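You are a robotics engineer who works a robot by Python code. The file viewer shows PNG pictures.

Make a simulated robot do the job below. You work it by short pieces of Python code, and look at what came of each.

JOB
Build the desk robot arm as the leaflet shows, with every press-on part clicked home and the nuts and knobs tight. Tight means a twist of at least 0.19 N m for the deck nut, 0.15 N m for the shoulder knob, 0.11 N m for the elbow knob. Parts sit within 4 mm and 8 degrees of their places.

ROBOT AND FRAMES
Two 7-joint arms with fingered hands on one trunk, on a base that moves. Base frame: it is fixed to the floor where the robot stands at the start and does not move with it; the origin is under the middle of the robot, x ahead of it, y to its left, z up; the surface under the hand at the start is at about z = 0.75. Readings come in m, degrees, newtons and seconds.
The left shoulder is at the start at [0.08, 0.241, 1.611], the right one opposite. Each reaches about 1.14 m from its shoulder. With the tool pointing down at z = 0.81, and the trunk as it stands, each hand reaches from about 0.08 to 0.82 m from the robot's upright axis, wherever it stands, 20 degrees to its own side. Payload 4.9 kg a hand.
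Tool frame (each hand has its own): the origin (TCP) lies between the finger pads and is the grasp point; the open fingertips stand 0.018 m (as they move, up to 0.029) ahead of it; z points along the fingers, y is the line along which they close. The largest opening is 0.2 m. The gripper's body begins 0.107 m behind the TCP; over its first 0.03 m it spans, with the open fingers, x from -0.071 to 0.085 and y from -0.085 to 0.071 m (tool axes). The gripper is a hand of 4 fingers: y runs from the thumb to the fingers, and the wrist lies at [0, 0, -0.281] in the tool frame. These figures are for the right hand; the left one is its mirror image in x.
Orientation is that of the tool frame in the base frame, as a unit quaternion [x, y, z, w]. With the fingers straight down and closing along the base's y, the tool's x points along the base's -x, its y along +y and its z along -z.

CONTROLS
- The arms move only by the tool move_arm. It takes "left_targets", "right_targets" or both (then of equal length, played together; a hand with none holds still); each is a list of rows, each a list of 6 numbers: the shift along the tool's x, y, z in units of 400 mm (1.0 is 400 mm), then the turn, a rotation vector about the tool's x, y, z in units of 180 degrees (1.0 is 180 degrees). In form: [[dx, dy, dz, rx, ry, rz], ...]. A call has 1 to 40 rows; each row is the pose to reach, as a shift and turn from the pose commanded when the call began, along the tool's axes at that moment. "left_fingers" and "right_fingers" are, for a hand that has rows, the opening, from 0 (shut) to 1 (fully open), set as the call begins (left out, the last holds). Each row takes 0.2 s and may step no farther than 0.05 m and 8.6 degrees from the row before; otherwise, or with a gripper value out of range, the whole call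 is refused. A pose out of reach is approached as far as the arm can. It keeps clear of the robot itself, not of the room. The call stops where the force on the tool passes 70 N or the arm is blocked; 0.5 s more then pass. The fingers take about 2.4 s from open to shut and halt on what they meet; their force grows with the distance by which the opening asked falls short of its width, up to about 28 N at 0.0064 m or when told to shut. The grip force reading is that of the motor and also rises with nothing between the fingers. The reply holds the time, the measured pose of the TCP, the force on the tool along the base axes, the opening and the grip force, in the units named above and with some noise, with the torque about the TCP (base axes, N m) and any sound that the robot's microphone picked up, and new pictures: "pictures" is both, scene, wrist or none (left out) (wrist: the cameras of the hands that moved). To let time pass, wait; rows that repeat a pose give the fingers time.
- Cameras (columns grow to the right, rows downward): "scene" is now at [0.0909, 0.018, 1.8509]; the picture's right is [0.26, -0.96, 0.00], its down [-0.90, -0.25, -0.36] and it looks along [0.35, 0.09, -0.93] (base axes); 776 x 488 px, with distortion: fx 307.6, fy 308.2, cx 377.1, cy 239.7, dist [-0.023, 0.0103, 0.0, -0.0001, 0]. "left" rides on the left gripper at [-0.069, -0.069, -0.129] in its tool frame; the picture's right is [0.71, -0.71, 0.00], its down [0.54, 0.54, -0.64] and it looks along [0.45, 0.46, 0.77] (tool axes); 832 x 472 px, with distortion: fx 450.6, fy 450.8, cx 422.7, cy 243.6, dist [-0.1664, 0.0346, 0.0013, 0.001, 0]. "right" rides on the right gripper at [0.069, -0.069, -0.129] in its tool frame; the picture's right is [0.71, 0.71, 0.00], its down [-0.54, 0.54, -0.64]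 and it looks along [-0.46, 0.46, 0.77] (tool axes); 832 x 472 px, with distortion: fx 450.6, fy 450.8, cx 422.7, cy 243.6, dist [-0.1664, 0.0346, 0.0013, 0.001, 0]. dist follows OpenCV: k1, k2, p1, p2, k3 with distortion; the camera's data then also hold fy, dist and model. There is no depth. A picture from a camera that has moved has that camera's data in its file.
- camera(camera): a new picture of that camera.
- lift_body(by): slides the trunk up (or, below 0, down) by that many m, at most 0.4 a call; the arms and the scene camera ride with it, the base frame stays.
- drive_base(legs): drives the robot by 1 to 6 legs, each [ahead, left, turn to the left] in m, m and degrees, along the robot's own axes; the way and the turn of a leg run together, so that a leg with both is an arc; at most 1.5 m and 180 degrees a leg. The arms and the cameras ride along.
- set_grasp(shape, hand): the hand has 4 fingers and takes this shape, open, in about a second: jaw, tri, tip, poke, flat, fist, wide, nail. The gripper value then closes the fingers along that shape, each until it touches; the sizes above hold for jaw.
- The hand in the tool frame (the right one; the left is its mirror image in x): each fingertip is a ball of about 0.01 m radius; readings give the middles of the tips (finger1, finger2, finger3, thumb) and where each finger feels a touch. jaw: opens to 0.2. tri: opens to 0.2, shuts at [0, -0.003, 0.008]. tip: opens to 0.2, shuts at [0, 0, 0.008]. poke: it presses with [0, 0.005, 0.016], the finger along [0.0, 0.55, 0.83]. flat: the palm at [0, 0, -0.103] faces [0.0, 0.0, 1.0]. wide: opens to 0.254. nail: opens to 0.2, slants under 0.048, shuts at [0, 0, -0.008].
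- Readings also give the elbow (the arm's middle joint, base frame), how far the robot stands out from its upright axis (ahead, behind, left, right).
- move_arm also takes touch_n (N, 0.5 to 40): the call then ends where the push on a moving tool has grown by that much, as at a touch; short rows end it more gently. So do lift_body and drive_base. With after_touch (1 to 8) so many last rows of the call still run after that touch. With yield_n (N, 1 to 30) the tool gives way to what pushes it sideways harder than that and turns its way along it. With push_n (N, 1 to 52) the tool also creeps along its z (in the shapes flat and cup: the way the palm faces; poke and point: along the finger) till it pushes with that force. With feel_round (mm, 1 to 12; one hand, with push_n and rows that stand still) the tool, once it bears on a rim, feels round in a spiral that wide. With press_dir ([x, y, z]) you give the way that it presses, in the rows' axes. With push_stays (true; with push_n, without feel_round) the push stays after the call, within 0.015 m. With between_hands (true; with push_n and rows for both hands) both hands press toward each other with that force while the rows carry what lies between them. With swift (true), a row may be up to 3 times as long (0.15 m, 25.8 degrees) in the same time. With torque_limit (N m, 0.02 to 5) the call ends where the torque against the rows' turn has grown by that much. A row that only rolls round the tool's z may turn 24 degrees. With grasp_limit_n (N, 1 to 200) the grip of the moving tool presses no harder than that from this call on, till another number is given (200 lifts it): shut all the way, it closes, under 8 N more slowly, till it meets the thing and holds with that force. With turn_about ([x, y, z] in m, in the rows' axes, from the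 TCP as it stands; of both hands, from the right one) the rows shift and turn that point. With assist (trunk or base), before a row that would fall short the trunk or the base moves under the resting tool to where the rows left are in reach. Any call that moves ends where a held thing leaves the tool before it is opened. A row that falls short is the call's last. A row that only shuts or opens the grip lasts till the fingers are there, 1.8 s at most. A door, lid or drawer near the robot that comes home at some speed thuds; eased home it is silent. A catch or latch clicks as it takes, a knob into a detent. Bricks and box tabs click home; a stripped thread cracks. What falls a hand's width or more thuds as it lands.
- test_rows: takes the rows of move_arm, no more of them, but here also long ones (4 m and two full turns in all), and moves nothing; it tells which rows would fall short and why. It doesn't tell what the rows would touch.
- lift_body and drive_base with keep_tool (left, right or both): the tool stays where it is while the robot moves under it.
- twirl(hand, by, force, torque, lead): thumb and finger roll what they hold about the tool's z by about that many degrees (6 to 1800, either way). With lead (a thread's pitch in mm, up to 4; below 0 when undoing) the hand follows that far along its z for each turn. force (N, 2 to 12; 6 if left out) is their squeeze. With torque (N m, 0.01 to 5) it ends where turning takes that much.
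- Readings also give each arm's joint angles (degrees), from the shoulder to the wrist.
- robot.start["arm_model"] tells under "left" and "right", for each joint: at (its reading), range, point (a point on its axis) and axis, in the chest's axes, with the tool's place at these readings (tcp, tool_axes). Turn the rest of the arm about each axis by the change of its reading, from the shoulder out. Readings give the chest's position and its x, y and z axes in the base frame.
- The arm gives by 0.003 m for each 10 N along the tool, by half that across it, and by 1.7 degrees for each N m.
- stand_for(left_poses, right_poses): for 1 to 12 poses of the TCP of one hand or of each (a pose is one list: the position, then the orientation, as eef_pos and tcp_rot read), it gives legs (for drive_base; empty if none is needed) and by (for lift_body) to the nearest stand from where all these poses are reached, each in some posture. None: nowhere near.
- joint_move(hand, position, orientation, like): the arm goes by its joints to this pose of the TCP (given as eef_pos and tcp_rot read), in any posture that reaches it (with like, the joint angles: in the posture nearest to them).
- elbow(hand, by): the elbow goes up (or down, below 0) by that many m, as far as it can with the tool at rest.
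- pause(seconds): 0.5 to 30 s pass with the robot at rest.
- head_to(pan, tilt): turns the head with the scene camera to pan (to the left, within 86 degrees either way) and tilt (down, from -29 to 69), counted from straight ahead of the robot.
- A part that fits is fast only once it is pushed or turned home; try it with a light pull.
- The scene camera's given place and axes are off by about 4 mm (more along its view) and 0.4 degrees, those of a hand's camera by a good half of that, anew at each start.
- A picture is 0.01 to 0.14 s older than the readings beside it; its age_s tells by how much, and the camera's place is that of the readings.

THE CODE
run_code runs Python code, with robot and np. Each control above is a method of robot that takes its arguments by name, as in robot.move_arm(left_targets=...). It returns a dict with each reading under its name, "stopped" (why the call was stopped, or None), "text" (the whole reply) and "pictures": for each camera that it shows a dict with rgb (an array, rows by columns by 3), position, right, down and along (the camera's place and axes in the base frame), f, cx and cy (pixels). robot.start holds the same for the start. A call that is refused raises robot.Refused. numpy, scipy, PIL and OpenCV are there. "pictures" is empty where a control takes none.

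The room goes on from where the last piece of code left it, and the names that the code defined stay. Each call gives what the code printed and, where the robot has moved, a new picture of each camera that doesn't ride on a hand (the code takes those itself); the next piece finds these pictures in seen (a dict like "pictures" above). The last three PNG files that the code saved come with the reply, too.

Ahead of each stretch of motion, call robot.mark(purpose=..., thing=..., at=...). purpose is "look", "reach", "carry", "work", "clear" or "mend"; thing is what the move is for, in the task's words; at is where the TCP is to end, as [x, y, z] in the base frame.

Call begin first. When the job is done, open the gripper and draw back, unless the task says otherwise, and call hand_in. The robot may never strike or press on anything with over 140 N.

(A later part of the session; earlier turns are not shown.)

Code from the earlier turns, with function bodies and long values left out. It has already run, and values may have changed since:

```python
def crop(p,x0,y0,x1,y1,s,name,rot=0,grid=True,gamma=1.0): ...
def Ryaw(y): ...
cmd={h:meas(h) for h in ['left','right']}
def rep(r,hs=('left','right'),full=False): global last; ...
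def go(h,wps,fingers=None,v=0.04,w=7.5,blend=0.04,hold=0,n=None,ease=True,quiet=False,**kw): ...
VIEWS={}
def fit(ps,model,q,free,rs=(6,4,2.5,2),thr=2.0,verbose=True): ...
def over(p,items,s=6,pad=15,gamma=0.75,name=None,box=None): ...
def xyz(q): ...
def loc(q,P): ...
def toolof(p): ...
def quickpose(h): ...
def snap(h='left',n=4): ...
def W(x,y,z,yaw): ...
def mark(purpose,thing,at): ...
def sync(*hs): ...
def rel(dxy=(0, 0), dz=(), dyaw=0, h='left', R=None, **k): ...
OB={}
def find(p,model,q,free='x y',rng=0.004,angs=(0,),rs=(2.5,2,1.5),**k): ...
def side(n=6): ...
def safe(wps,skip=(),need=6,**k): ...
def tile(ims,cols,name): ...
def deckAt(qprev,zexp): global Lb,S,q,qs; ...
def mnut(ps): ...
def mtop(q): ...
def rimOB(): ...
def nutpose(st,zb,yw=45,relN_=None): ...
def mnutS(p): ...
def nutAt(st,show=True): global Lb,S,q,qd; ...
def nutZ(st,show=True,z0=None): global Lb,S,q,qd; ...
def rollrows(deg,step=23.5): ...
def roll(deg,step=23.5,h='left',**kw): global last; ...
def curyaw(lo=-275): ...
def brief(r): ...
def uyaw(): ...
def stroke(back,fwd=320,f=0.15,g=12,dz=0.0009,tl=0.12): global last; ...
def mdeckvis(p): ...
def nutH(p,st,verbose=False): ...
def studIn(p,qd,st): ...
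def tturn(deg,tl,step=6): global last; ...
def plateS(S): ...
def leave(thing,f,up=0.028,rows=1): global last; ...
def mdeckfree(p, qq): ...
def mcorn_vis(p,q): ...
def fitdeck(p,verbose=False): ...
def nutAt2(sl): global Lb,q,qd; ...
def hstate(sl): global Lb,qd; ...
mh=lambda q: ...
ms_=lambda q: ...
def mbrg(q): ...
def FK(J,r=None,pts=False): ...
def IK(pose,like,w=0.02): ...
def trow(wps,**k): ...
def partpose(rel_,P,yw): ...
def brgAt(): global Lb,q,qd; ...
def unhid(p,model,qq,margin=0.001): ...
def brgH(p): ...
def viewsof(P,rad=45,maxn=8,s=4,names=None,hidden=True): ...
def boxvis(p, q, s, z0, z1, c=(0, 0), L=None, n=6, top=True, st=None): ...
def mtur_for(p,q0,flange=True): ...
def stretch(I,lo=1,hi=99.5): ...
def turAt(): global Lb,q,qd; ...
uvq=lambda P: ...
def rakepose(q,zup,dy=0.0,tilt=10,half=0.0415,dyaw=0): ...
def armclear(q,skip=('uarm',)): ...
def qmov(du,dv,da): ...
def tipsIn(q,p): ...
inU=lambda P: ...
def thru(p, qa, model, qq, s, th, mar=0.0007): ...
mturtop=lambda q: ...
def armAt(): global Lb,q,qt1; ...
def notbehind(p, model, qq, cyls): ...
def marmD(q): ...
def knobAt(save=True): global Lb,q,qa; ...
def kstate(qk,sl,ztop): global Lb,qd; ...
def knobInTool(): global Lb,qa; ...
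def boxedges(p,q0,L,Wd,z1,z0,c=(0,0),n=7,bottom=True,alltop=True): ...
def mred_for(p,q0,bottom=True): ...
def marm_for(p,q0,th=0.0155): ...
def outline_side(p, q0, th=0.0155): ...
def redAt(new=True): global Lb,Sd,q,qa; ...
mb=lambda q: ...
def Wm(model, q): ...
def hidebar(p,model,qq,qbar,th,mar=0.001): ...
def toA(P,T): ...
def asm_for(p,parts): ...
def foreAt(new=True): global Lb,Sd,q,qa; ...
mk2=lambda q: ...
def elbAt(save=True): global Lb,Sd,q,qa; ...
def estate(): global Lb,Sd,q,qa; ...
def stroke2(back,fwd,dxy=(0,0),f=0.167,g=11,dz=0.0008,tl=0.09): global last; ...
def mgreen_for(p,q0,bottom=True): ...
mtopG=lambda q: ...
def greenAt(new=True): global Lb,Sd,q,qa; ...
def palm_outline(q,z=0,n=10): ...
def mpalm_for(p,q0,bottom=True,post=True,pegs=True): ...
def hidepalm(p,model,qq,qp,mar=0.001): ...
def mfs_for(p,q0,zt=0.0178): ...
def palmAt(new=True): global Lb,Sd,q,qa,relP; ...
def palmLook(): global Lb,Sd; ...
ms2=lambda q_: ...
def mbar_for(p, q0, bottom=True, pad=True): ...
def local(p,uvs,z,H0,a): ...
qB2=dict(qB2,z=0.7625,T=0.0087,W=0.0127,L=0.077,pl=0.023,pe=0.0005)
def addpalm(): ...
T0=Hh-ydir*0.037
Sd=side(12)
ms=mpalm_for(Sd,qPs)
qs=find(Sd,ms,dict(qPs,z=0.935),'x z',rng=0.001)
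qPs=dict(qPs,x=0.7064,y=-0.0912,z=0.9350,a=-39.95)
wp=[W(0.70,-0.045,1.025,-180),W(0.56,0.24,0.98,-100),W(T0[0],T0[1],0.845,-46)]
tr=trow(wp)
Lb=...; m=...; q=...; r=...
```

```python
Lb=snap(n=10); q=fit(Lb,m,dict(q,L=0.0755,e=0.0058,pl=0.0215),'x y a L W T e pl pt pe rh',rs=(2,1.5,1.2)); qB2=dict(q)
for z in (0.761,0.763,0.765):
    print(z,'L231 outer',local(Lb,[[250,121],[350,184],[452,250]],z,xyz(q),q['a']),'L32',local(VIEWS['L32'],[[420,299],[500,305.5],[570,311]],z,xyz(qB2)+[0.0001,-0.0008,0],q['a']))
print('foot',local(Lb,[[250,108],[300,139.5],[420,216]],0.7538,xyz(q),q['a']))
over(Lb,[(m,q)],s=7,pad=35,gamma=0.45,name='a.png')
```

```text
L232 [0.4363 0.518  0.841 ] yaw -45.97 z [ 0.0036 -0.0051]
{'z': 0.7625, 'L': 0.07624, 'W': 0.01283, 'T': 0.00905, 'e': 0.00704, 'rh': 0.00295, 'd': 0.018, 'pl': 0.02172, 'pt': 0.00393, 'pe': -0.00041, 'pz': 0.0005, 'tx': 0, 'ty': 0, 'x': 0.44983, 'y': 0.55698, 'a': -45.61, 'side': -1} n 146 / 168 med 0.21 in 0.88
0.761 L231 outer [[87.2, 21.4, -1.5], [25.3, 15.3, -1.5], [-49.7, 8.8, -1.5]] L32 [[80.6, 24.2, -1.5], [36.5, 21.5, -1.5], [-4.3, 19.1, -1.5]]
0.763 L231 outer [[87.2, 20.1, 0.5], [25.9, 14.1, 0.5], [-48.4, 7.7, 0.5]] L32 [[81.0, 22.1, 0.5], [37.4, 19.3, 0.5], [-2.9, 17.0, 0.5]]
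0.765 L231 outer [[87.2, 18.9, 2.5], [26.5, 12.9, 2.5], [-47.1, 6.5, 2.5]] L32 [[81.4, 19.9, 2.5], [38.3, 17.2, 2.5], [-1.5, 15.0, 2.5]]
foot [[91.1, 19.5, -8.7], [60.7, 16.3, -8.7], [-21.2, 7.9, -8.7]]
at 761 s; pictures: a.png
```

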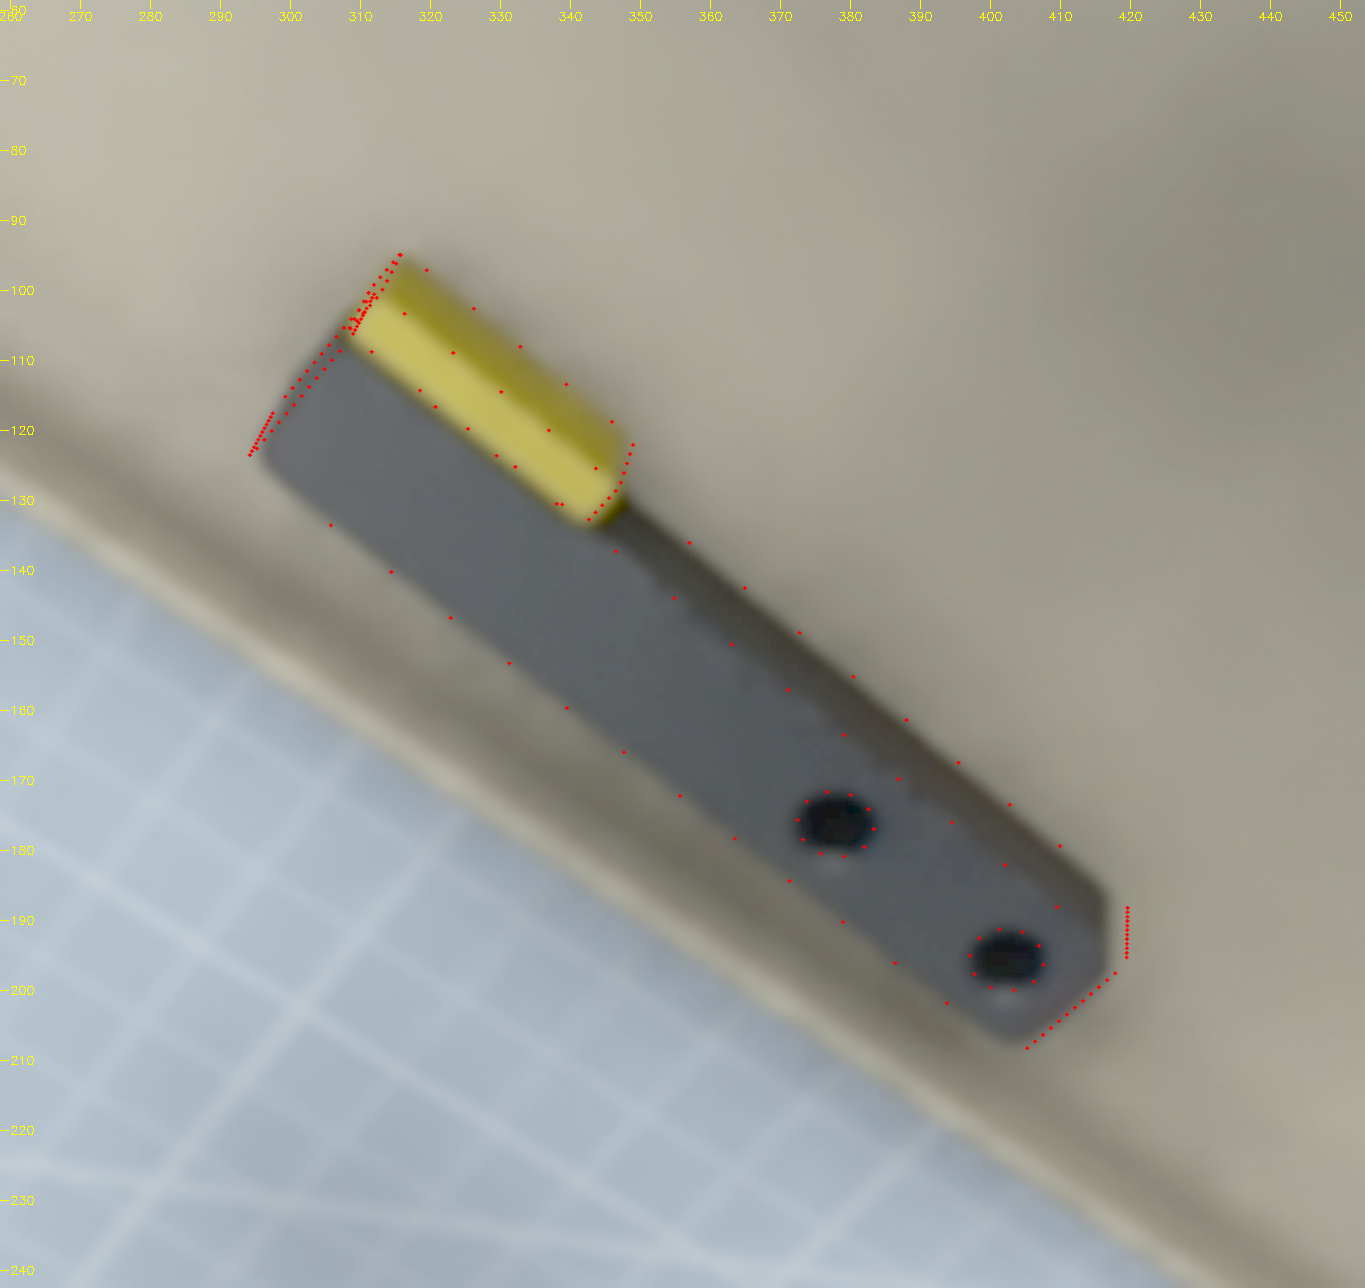

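```python
sync('left'); t,R=toolof(Lb); off=cmd['left'][0]-t
Tg=loc(qB2,[0.033,-0.0287,0])[0]; Tg[2]=0.791
mark('reach','gripper finger',[Tg[0],Tg[1],0.78])
r=go('left',[(Tg+off*[1,1,0]+[0,0,0.02],Ryaw(-45.6)),(Tg+off*[1,1,0],Ryaw(-45.6))],v=0.008,blend=0.01,n=10,fingers=0.30); print(r['left_fingertips'])
Lb=snap(); m=unhid(Lb,mbar_for(Lb,qB2),qB2,0.002); q=find(Lb,m,qB2,'x y a',rng=0.004); print(tipsIn(q,Lb)); over(Lb,[(m,q)],s=5,pad=45,gamma=0.55,name='a.png')
```

```text
t 763.2 stopped: None
left [0.452  0.5121 0.7911] yaw -45.90 z [ 0.0029 -0.0034 -1.    ] F [0.5, -1.0, -0.4] M [-0.02, -0.02, -0.01] open 0.0637 grip 4.5
  > left joints allow a turn about the tool's z of: [170.0, -180.0]
[[-0.1456, 0.001, -0.0135], [-0.0004, 0.039, 0.0003], [0.1457, -0.0002, -0.0128], [0.0, -0.0416, 0.0042]]
L233 [0.4529 0.513  0.7903] yaw -45.87 z [ 0.0026 -0.0059]
{'z': 0.7625, 'L': 0.07624, 'W': 0.01283, 'T': 0.00905, 'e': 0.00704, 'rh': 0.00295, 'd': 0.018, 'pl': 0.02172, 'pt': 0.00393, 'pe': -0.00041, 'pz': 0.0005, 'tx': 0, 'ty': 0, 'x': 0.44995, 'y': 0.55666, 'a': -45.6, 'side': -1} n 132 / 157 med 0.37 in 0.78
[[ 178.4  -28.4   42.2]
 [  33.5   10.3   27.4]
 [-112.9  -28.2   39.7]
 [  32.7  -70.3   23.7]]
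at 763 s; pictures: scene, a.png
```

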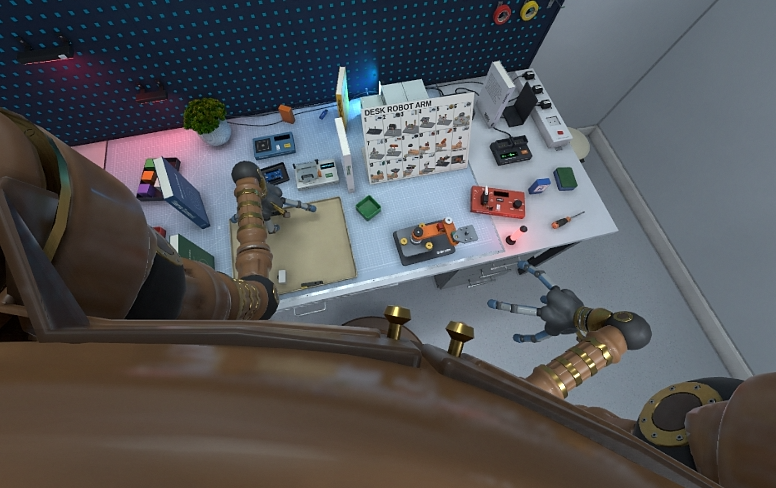

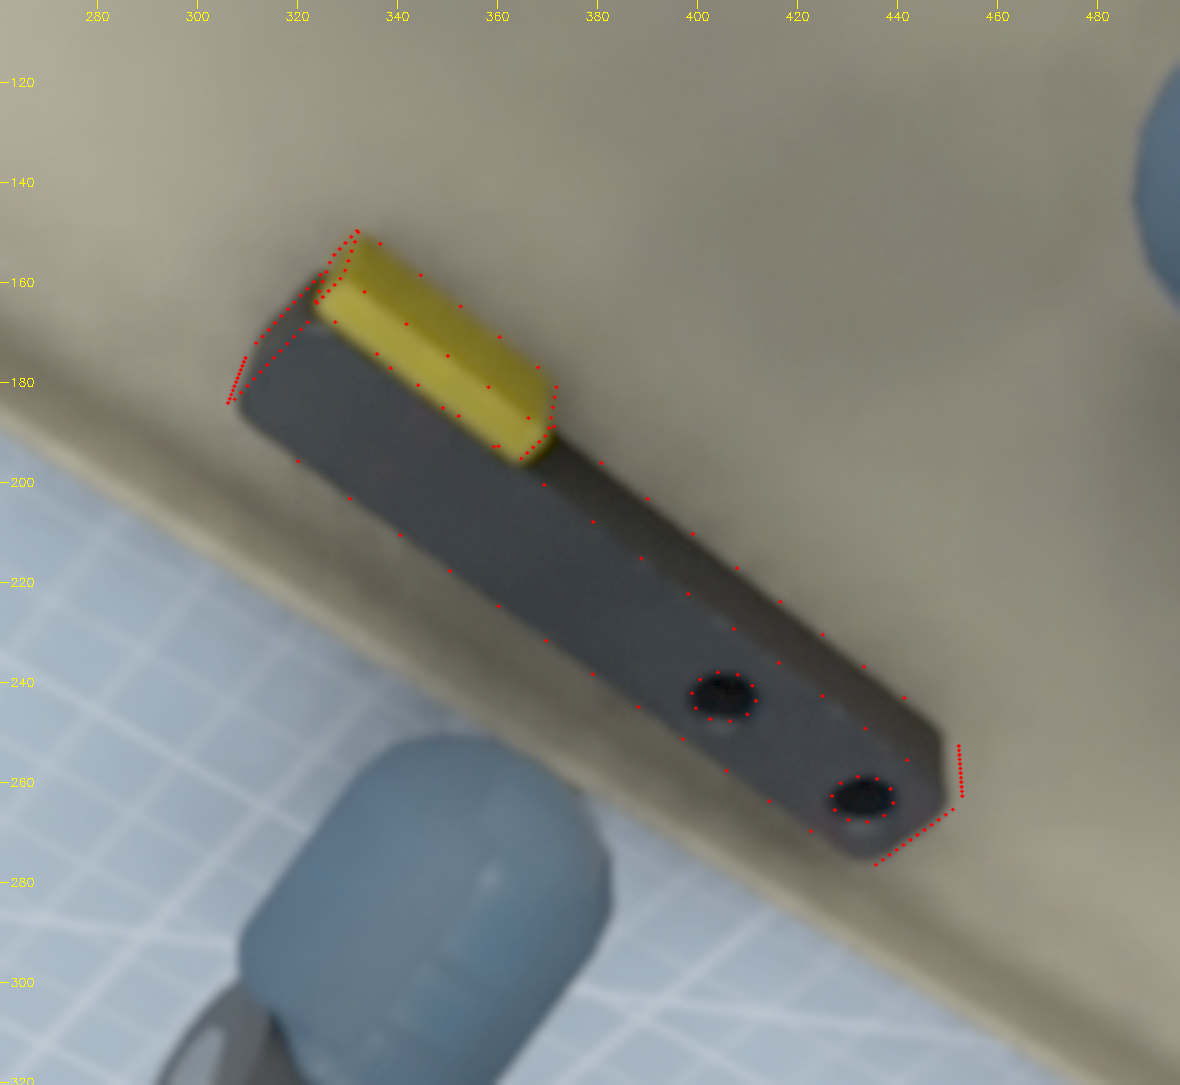

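```python
r=robot.pause(seconds=0.5); rep(r,['left']); print(r['left_fingertips']); Lb=snap(); print(tipsIn(q,Lb))
```

```text
t 763.7 stopped: None
left [0.4521 0.5121 0.7911] yaw -45.90 z [ 0.0029 -0.0034 -1.    ] F [0.7, 0.3, 1.3] M [0.02, 0.01, 0.02] open 0.0598 grip 7.4
  > left_mean force: [-0.23, 0.15, -0.09]
  > right_mean force: [-0.08, 0.0, 0.01]
[[-0.1434, -0.0006, -0.0107], [-0.0001, 0.0343, -0.0027], [0.1444, -0.0001, -0.0114], [-0.0001, -0.0365, 0.0015]]
L234 [0.453  0.513  0.7904] yaw -45.88 z [ 0.0028 -0.0058]
[[ 176.2  -30.    39.5]
 [  33.1    5.6   30.6]
 [-111.6  -28.1   38.5]
 [  32.8  -65.2   26.5]]
at 764 s; pictures: scene
```

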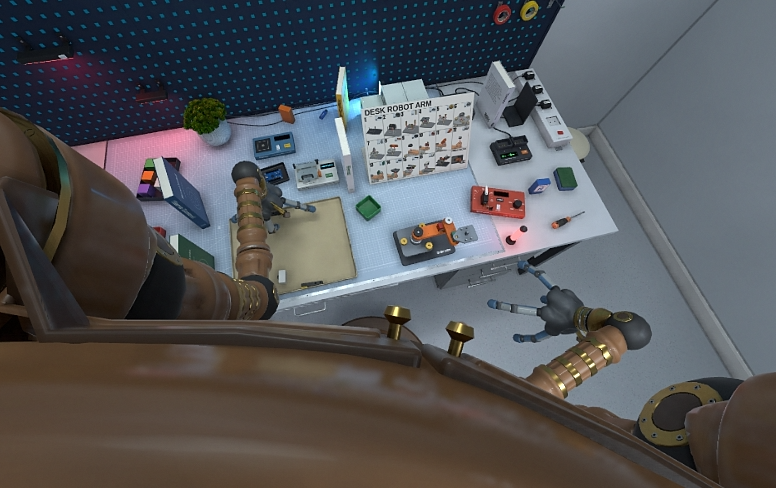

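```python
yb=loc(q,[0,1,0])[0]-xyz(q)
r=rel((-yb*0.015)[:2],[0],v=0.006,n=4,hold=2,fingers=0.45); print(r['left_fingertips'])
Lb=snap(); m=unhid(Lb,mbar_for(Lb,qB2),qB2,0.002); q=find(Lb,m,qB2,'x y a',rng=0.003); print(tipsIn(q,Lb)); over(Lb,[(m,q)],s=5,pad=45,gamma=0.55,name='a.png')
```

```text
t 765.3 stopped: None
left [0.4408 0.5036 0.7903] yaw -45.90 z [ 0.0029 -0.0034 -1.    ] F [0.1, 0.4, 0.4] M [0.0, -0.02, 0.0] open 0.0894 grip 0.1
  > left_mean force: [-0.19, 0.34, 0.27]
  > right_mean force: [-0.08, 0.14, 0.09]
  > left joints allow a turn about the tool's z of: [160.0, -180.0]
[[-0.146, 0.0003, -0.013], [0.0004, 0.0538, 0.0073], [0.1463, -0.0003, -0.0143], [0.0006, -0.0549, 0.0084]]
L235 [0.4414 0.5035 0.7918] yaw -45.85 z [ 0.0024 -0.0067]
{'z': 0.7625, 'L': 0.07624, 'W': 0.01283, 'T': 0.00905, 'e': 0.00704, 'rh': 0.00295, 'd': 0.018, 'pl': 0.02172, 'pt': 0.00393, 'pe': -0.00041, 'pz': 0.0005, 'tx': 0, 'ty': 0, 'x': 0.44931, 'y': 0.55765, 'a': -45.31, 'side': -1} n 133 / 157 med 0.31 in 0.80
[[ 178.4  -45.1   43.3]
 [  32.7    9.7   21.9]
 [-113.9  -42.9   42.7]
 [  31.5  -99.    21.1]]
at 765 s; pictures: scene, a.png
```

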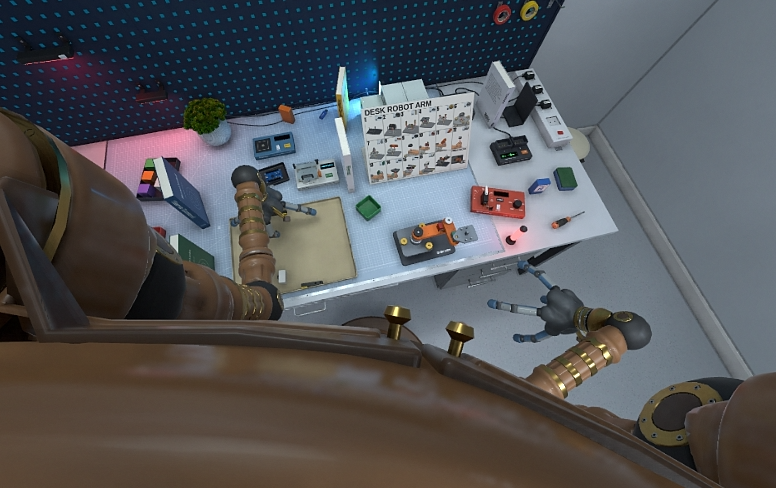

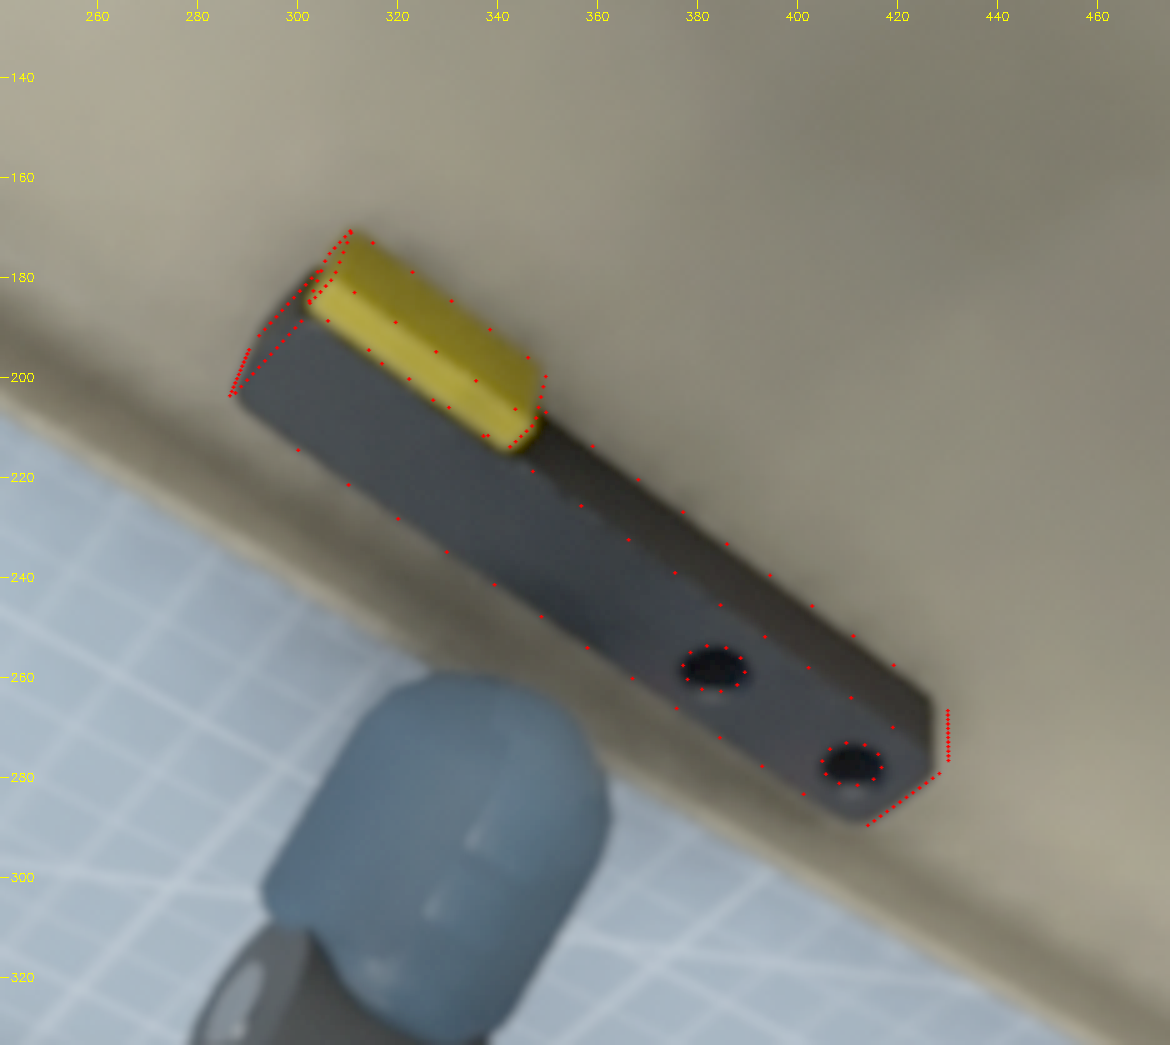

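```python
qB2=dict(q); z0=quickpose('left')[0][2]
r=rel((yb*0.001)[:2],[-0.004,-0.016],v=0.003,blend=0.002,touch_n=2.0); print(r['left_fingertips'],quickpose('left')[0][2]-z0)
Lb=snap(); m=unhid(Lb,mbar_for(Lb,qB2),qB2,0.002); q=find(Lb,m,qB2,'x y a',rng=0.003); print(tipsIn(q,Lb)); over(Lb,[(m,q)],s=5,pad=45,gamma=0.55,name='a.png')
```

```text
t 766.9 stopped: stopped in row 6 (left hand): the force on the tool changed by as much as was asked; the commanded pose now lies on the row's line, as far along as the tool got
left [0.441  0.5038 0.7826] yaw -45.90 z [ 0.0037 -0.0016 -1.    ] F [0.1, 0.0, 0.7] M [0.0, -0.03, -0.02] open 0.0893 grip 0.0
  > left_touch: [-, [0.0044, 0.0566, 0.0172], -, -]
  > left joints allow a turn about the tool's z of: [160.0, -180.0]
  > stopped in row 6 (left hand): the force on the tool changed by as much as was asked; the commanded pose now lies on the row's line, as far along as the tool got
[[-0.146, 0.0003, -0.013], [0.0004, 0.0538, 0.0073], [0.1463, -0.0003, -0.0143], [0.0006, -0.0549, 0.0084]] -0.008293716830853448
L236 [0.4428 0.5033 0.7836] yaw -45.82 z [ 0.0037 -0.0036]
{'z': 0.7625, 'L': 0.07624, 'W': 0.01283, 'T': 0.00905, 'e': 0.00704, 'rh': 0.00295, 'd': 0.018, 'pl': 0.02172, 'pt': 0.00393, 'pe': -0.00041, 'pz': 0.0005, 'tx': 0, 'ty': 0, 'x': 0.44994, 'y': 0.55643, 'a': -45.5, 'side': -1} n 134 / 156 med 0.40 in 0.84
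[[ 178.4  -43.2   34.8]
 [  32.4   11.1   13.8]
 [-113.9  -42.1   34.6]
 [  31.6  -97.5   12.6]]
at 767 s; pictures: scene, a.png
```

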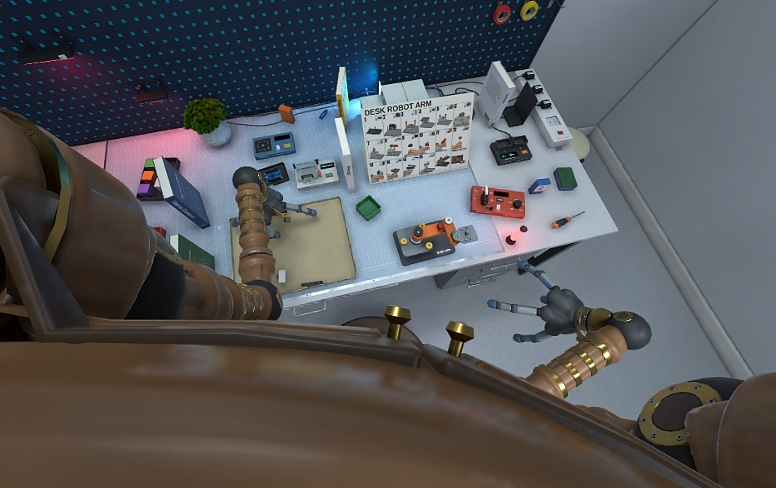

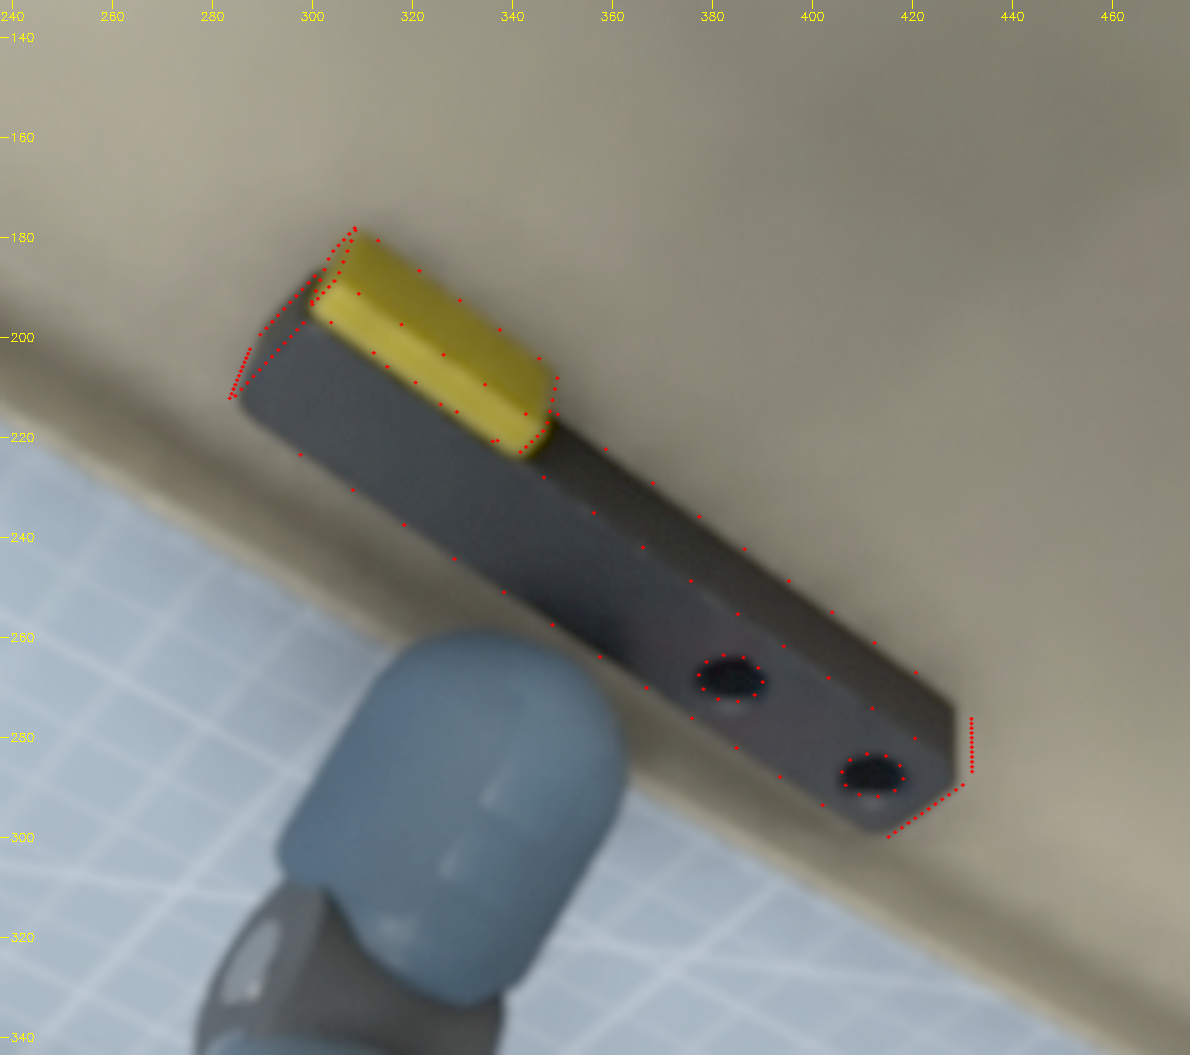

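```python
z0=quickpose('left')[0][2]; c,Rc=cmd['left']
r=go('left',[(c-yb*0.0032,Rc),(c-yb*0.0032+[0,0,-0.007],Rc)],v=0.002,blend=0.0005,ease=False,touch_n=2.0); print(r['left_fingertips'],quickpose('left')[0][2]-z0)
Lb=snap(); m=unhid(Lb,mbar_for(Lb,qB2),qB2,0.002); q=find(Lb,m,qB2,'x y a',rng=0.003); print(tipsIn(q,Lb)); over(Lb,[(m,q)],s=5,pad=45,gamma=0.55,name='a.png')
```

```text
t 768.4 stopped: stopped in row 5 (left hand): the force on the tool changed by as much as was asked; the commanded pose now lies on the row's line, as far along as the tool got
left [0.4385 0.5017 0.7815] yaw -45.43 z [ 0.0037 -0.0015 -1.    ] F [0.0, -0.1, 1.0] M [0.03, -0.04, -0.01] open 0.0897 grip 0.1
  > left_touch: [-, [0.0008, 0.0598, 0.0165], -, -]
  > left joints allow a turn about the tool's z of: [160.0, -180.0]
  > stopped in row 5 (left hand): the force on the tool changed by as much as was asked; the commanded pose now lies on the row's line, as far along as the tool got
[[-0.146, 0.0003, -0.013], [0.0003, 0.0551, 0.0077], [0.1463, -0.0003, -0.0143], [0.0006, -0.0549, 0.0084]] 0.0006951806771600122
L237 [0.4424 0.5011 0.7842] yaw -45.47 z [ 0.0041 -0.0047]
{'z': 0.7625, 'L': 0.07624, 'W': 0.01283, 'T': 0.00905, 'e': 0.00704, 'rh': 0.00295, 'd': 0.018, 'pl': 0.02172, 'pt': 0.00393, 'pe': -0.00041, 'pz': 0.0005, 'tx': 0, 'ty': 0, 'x': 0.45185, 'y': 0.55724, 'a': -45.49, 'side': -1} n 128 / 156 med 0.36 in 0.83
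[[ 179.   -46.    35.7]
 [  32.8    8.7   14. ]
 [-113.3  -46.8   35.1]
 [  32.6 -101.3   13.4]]
at 768 s; pictures: scene, a.png
```

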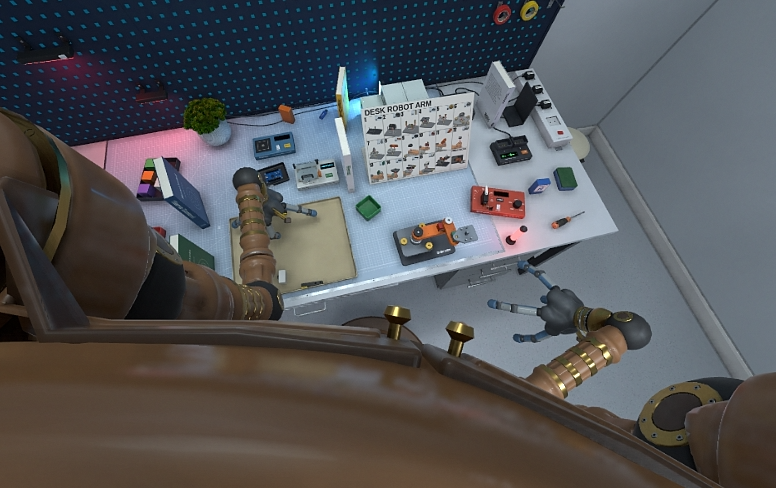

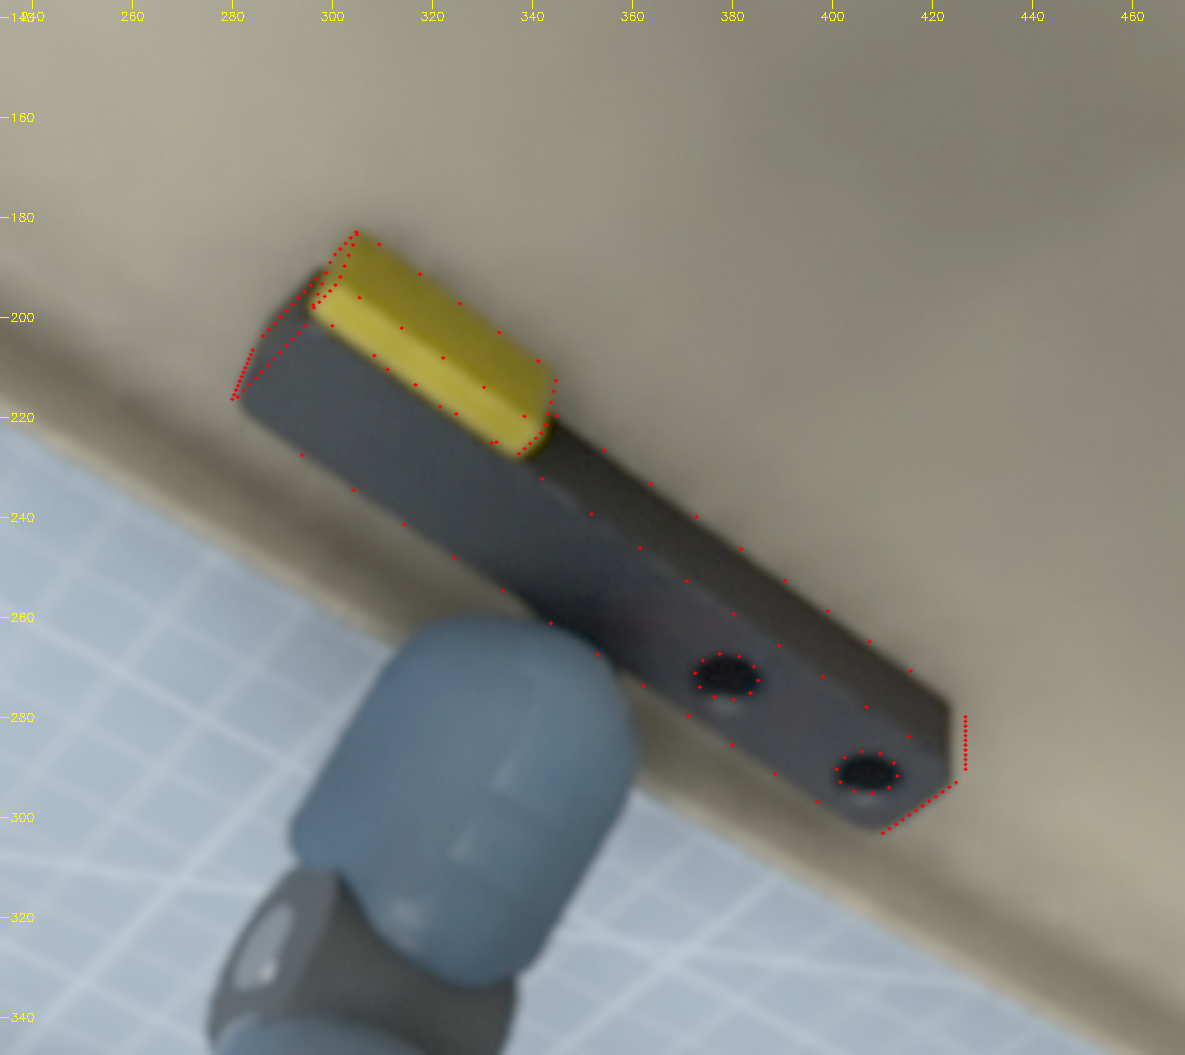

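```python
c,Rc=cmd['left']; mark('work','gripper finger',c-yb*0.049)
r=go('left',[(c-yb*0.0035,Rc),(c-yb*0.0035+[0,0,-0.006],Rc)],v=0.002,blend=0.0005,ease=False,touch_n=2.0); print(r['left_fingertips'])
Lb=snap(n=2); m=unhid(Lb,mbar_for(Lb,qB2),qB2,0.002); q=find(Lb,m,qB2,'x y a',rng=0.003,verbose=False); print(tipsIn(q,Lb)); tc=r.get('left_touch'); print(tc)
im0=over(Lb,[(m,q)],s=4,pad=45,gamma=0.55,name='a.png')
```

```text
t 769.8 stopped: stopped in row 5 (left hand): the force on the tool changed by as much as was asked; the commanded pose now lies on the row's line, as far along as the tool got
left [0.4361 0.498  0.7813] yaw -45.43 z [ 0.0029 -0.0034 -1.    ] F [0.0, 0.0, 0.2] M [-0.01, -0.03, -0.01] open 0.0894 grip 0.2
  > left_touch: [-, [0.0006, 0.0533, 0.0178], -, -]
  > left joints allow a turn about the tool's z of: [160.0, -180.0]
  > stopped in row 5 (left hand): the force on the tool changed by as much as was asked; the commanded pose now lies on the row's line, as far along as the tool got
[[-0.146, 0.0003, -0.013], [-0.0001, 0.0542, 0.0084], [0.1463, -0.0003, -0.0143], [0.0006, -0.0549, 0.0084]]
L238 [0.4379 0.4985 0.7816] yaw -45.42 z [ 0.002  -0.0043]
[[ 178.   -45.9   32.7]
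 [  32.2    7.8   10.6]
 [-114.3  -46.8   32.7]
 [  31.6 -101.3   10.8]]
[None, [0.0006, 0.0533, 0.0178], None, None]
at 770 s; pictures: scene, a.png
```

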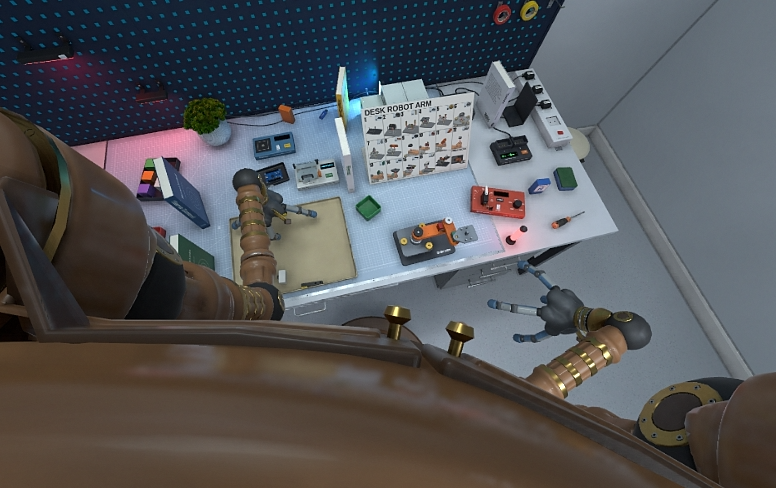

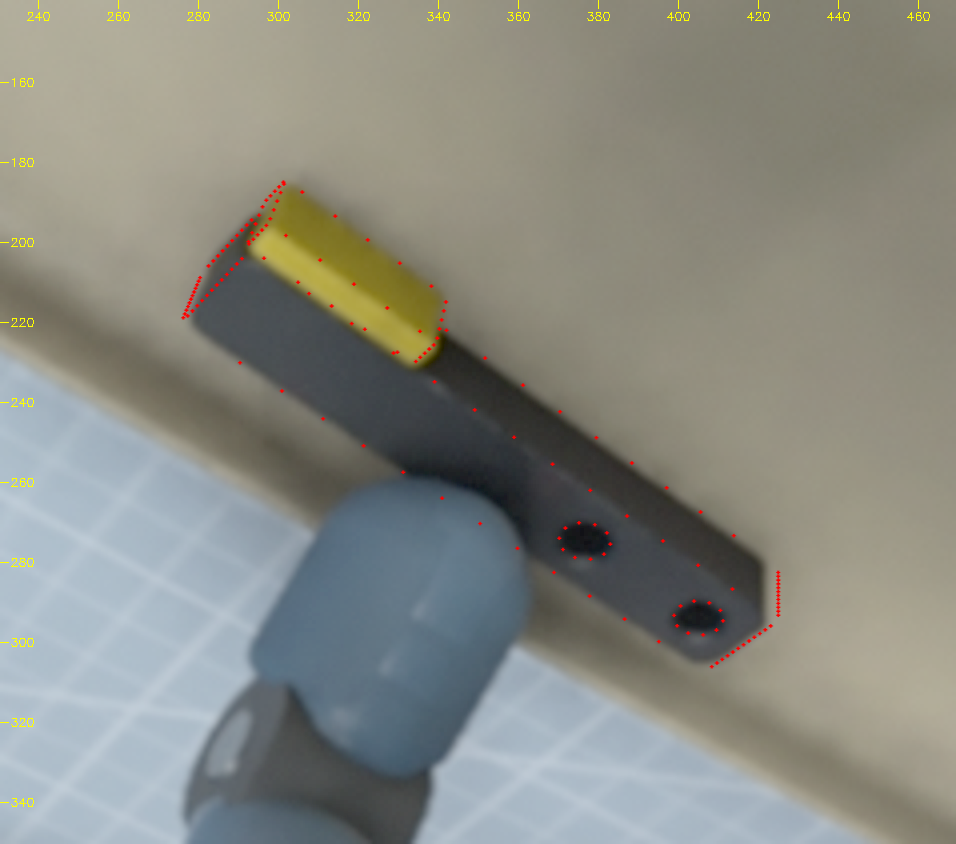

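```python
c,Rc=cmd['left']
r=go('left',[(c-yb*0.004+[0,0,-0.0012],Rc),(c-yb*0.014+[0,0,-0.004],Rc),(c-yb*0.042+[0,0,-0.004],Rc)],v=0.004,blend=0.003,touch_n=6); print(r['left_fingertips'])
q0=dict(q,x=q['x']-yb[0]*0.045,y=q['y']-yb[1]*0.045)
Lb=snap(); m=unhid(Lb,mbar_for(Lb,q0),q0,0.002); q=find(Lb,m,q0,'x y a',rng=0.006,angs=(-9,-6,-3,0,3,6,9)); print(tipsIn(q,Lb)); over(Lb,[(m,q)],s=4,pad=90,gamma=0.55,name='a.png')
```

```text
t 771.5 stopped: stopped in row 6 (left hand): the force on the tool changed by as much as was asked; the commanded pose now lies on the row's line, as far along as the tool got
left [0.4288 0.4912 0.7808] yaw -45.39 z [ 0.0123  0.0035 -0.9999] F [1.5, -0.3, 4.1] M [0.15, -0.16, -0.03] open 0.0887 grip 0.0
  > left_touch: [-, [-0.0002, 0.0512, 0.0173], -, -]
  > left joints allow a turn about the tool's z of: [160.0, -180.0]
  > stopped in row 6 (left hand): the force on the tool changed by as much as was asked; the commanded pose now lies on the row's line, as far along as the tool got
[[-0.146, 0.0003, -0.013], [-0.0002, 0.0524, 0.0077], [0.1463, -0.0003, -0.0143], [0.0006, -0.0549, 0.0084]]
L239 [0.4291 0.4912 0.7814] yaw -45.39 z [0.0094 0.0043]
{'z': 0.7625, 'L': 0.07624, 'W': 0.01283, 'T': 0.00905, 'e': 0.00704, 'rh': 0.00295, 'd': 0.018, 'pl': 0.02172, 'pt': 0.00393, 'pe': -0.00041, 'pz': 0.0005, 'tx': 0, 'ty': 0, 'x': 0.42511, 'y': 0.53068, 'a': -45.62, 'side': -1} n 16 / 157 med 0.21 in 0.94
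[[ 176.5  -24.3   32.5]
 [  30.6   27.4   11.7]
 [-115.8  -26.1   32.7]
 [  30.2  -79.9   10. ]]
at 772 s; pictures: scene, a.png
```

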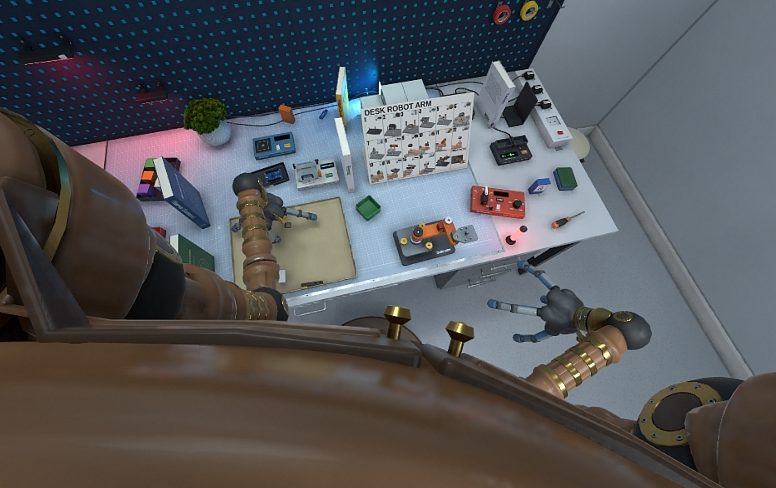

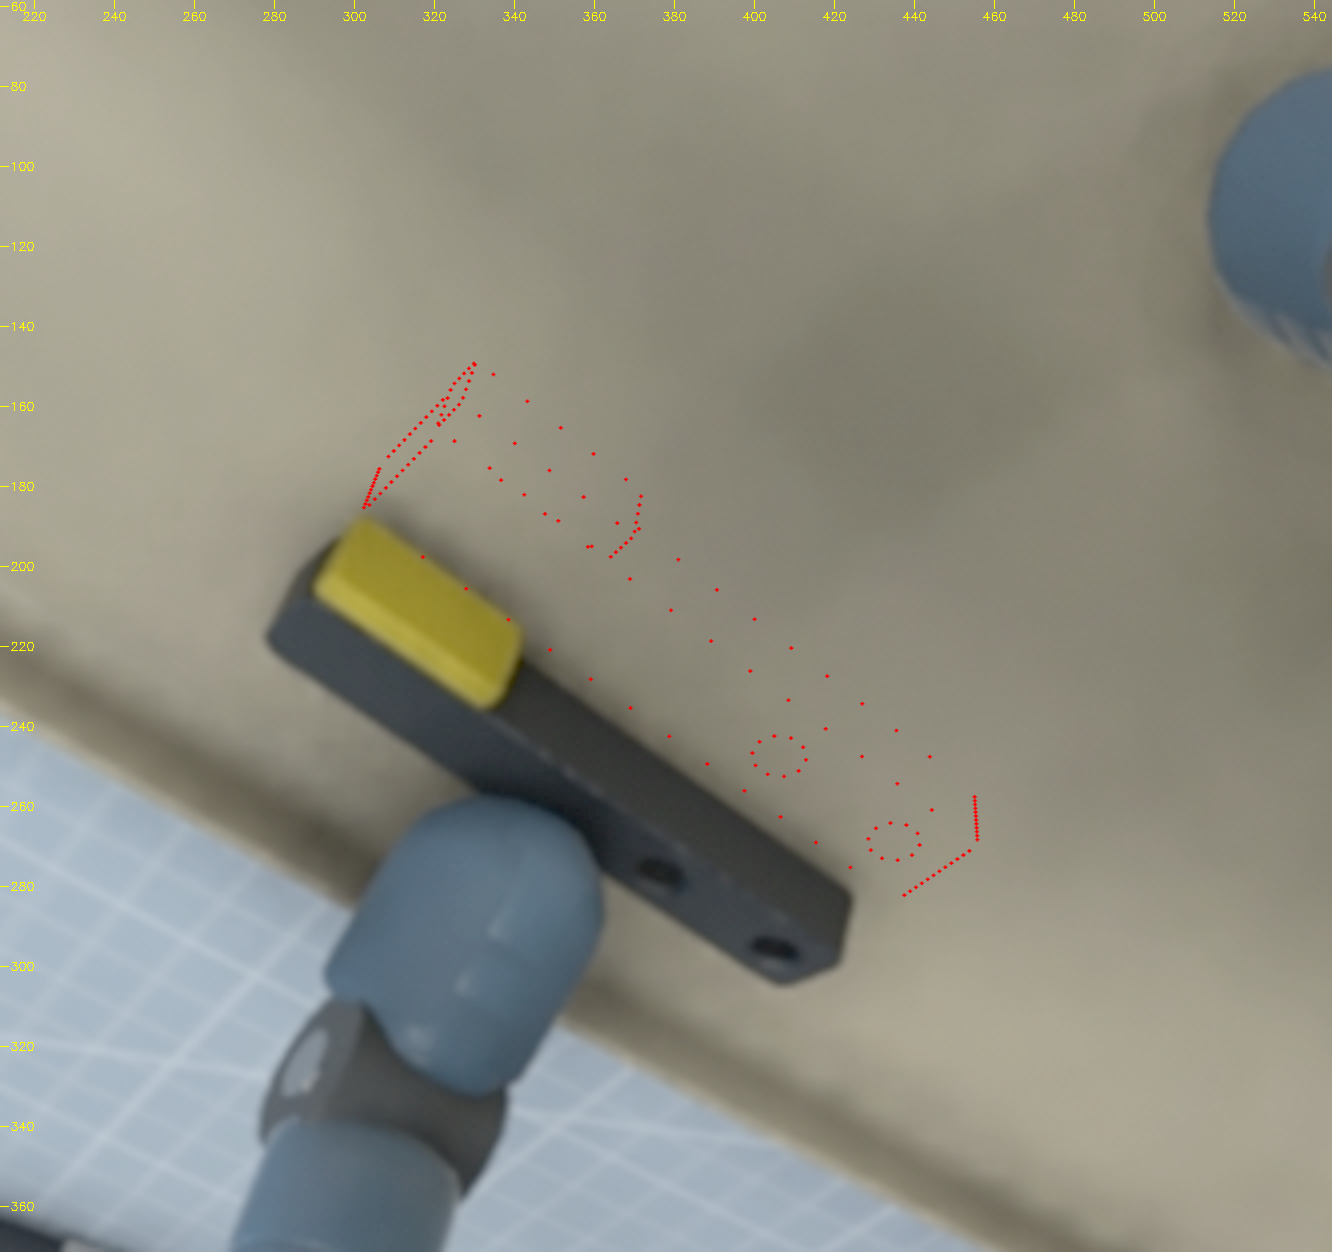

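```python
c,Rc=cmd['left']; mark('mend','gripper finger',c+[0,0,0.004]); Rc=Ryaw(-45.5)
r=go('left',[(c+[0,0,0.0035]-yb*0.002,Rc)],v=0.001,hold=1); print(r['left_fingertips'])
q0=dict(qB2,x=qB2['x']-yb[0]*0.015,y=qB2['y']-yb[1]*0.015)
Lb=snap(); m=unhid(Lb,mbar_for(Lb,q0),q0,0.002); q=find(Lb,m,q0,'x y a',rng=0.006,angs=(-3,0,3)); print(tipsIn(q,Lb)); over(Lb,[(m,q)],s=4,pad=60,gamma=0.55,name='a.png')
```

```text
t 774.1 stopped: None
left [0.4271 0.4903 0.7815] yaw -45.43 z [ 0.0063 -0.0005 -1.    ] F [0.6, -0.4, 1.7] M [0.05, -0.03, -0.01] open 0.0894 grip 0.0
  > left_touch: [-, [0.0007, 0.0549, 0.0165], -, -]
  > left joints allow a turn about the tool's z of: [160.0, -180.0]
[[-0.146, 0.0003, -0.013], [-0.0004, 0.0559, 0.0082], [0.1463, -0.0003, -0.0143], [0.0006, -0.0549, 0.0084]]
L240 [0.4283 0.4894 0.7823] yaw -45.41 z [0.0074 0.0004]
{'z': 0.7625, 'L': 0.07624, 'W': 0.01283, 'T': 0.00905, 'e': 0.00704, 'rh': 0.00295, 'd': 0.018, 'pl': 0.02172, 'pt': 0.00393, 'pe': -0.00041, 'pz': 0.0005, 'tx': 0, 'ty': 0, 'x': 0.43931, 'y': 0.5473, 'a': -46.15, 'side': -1} n 120 / 156 med 0.50 in 0.68
[[ 179.6  -46.3   33.6]
 [  33.4    7.6   12. ]
 [-112.7  -50.7   33.4]
 [  33.8 -103.2   11.1]]
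at 774 s; pictures: scene, a.png
```

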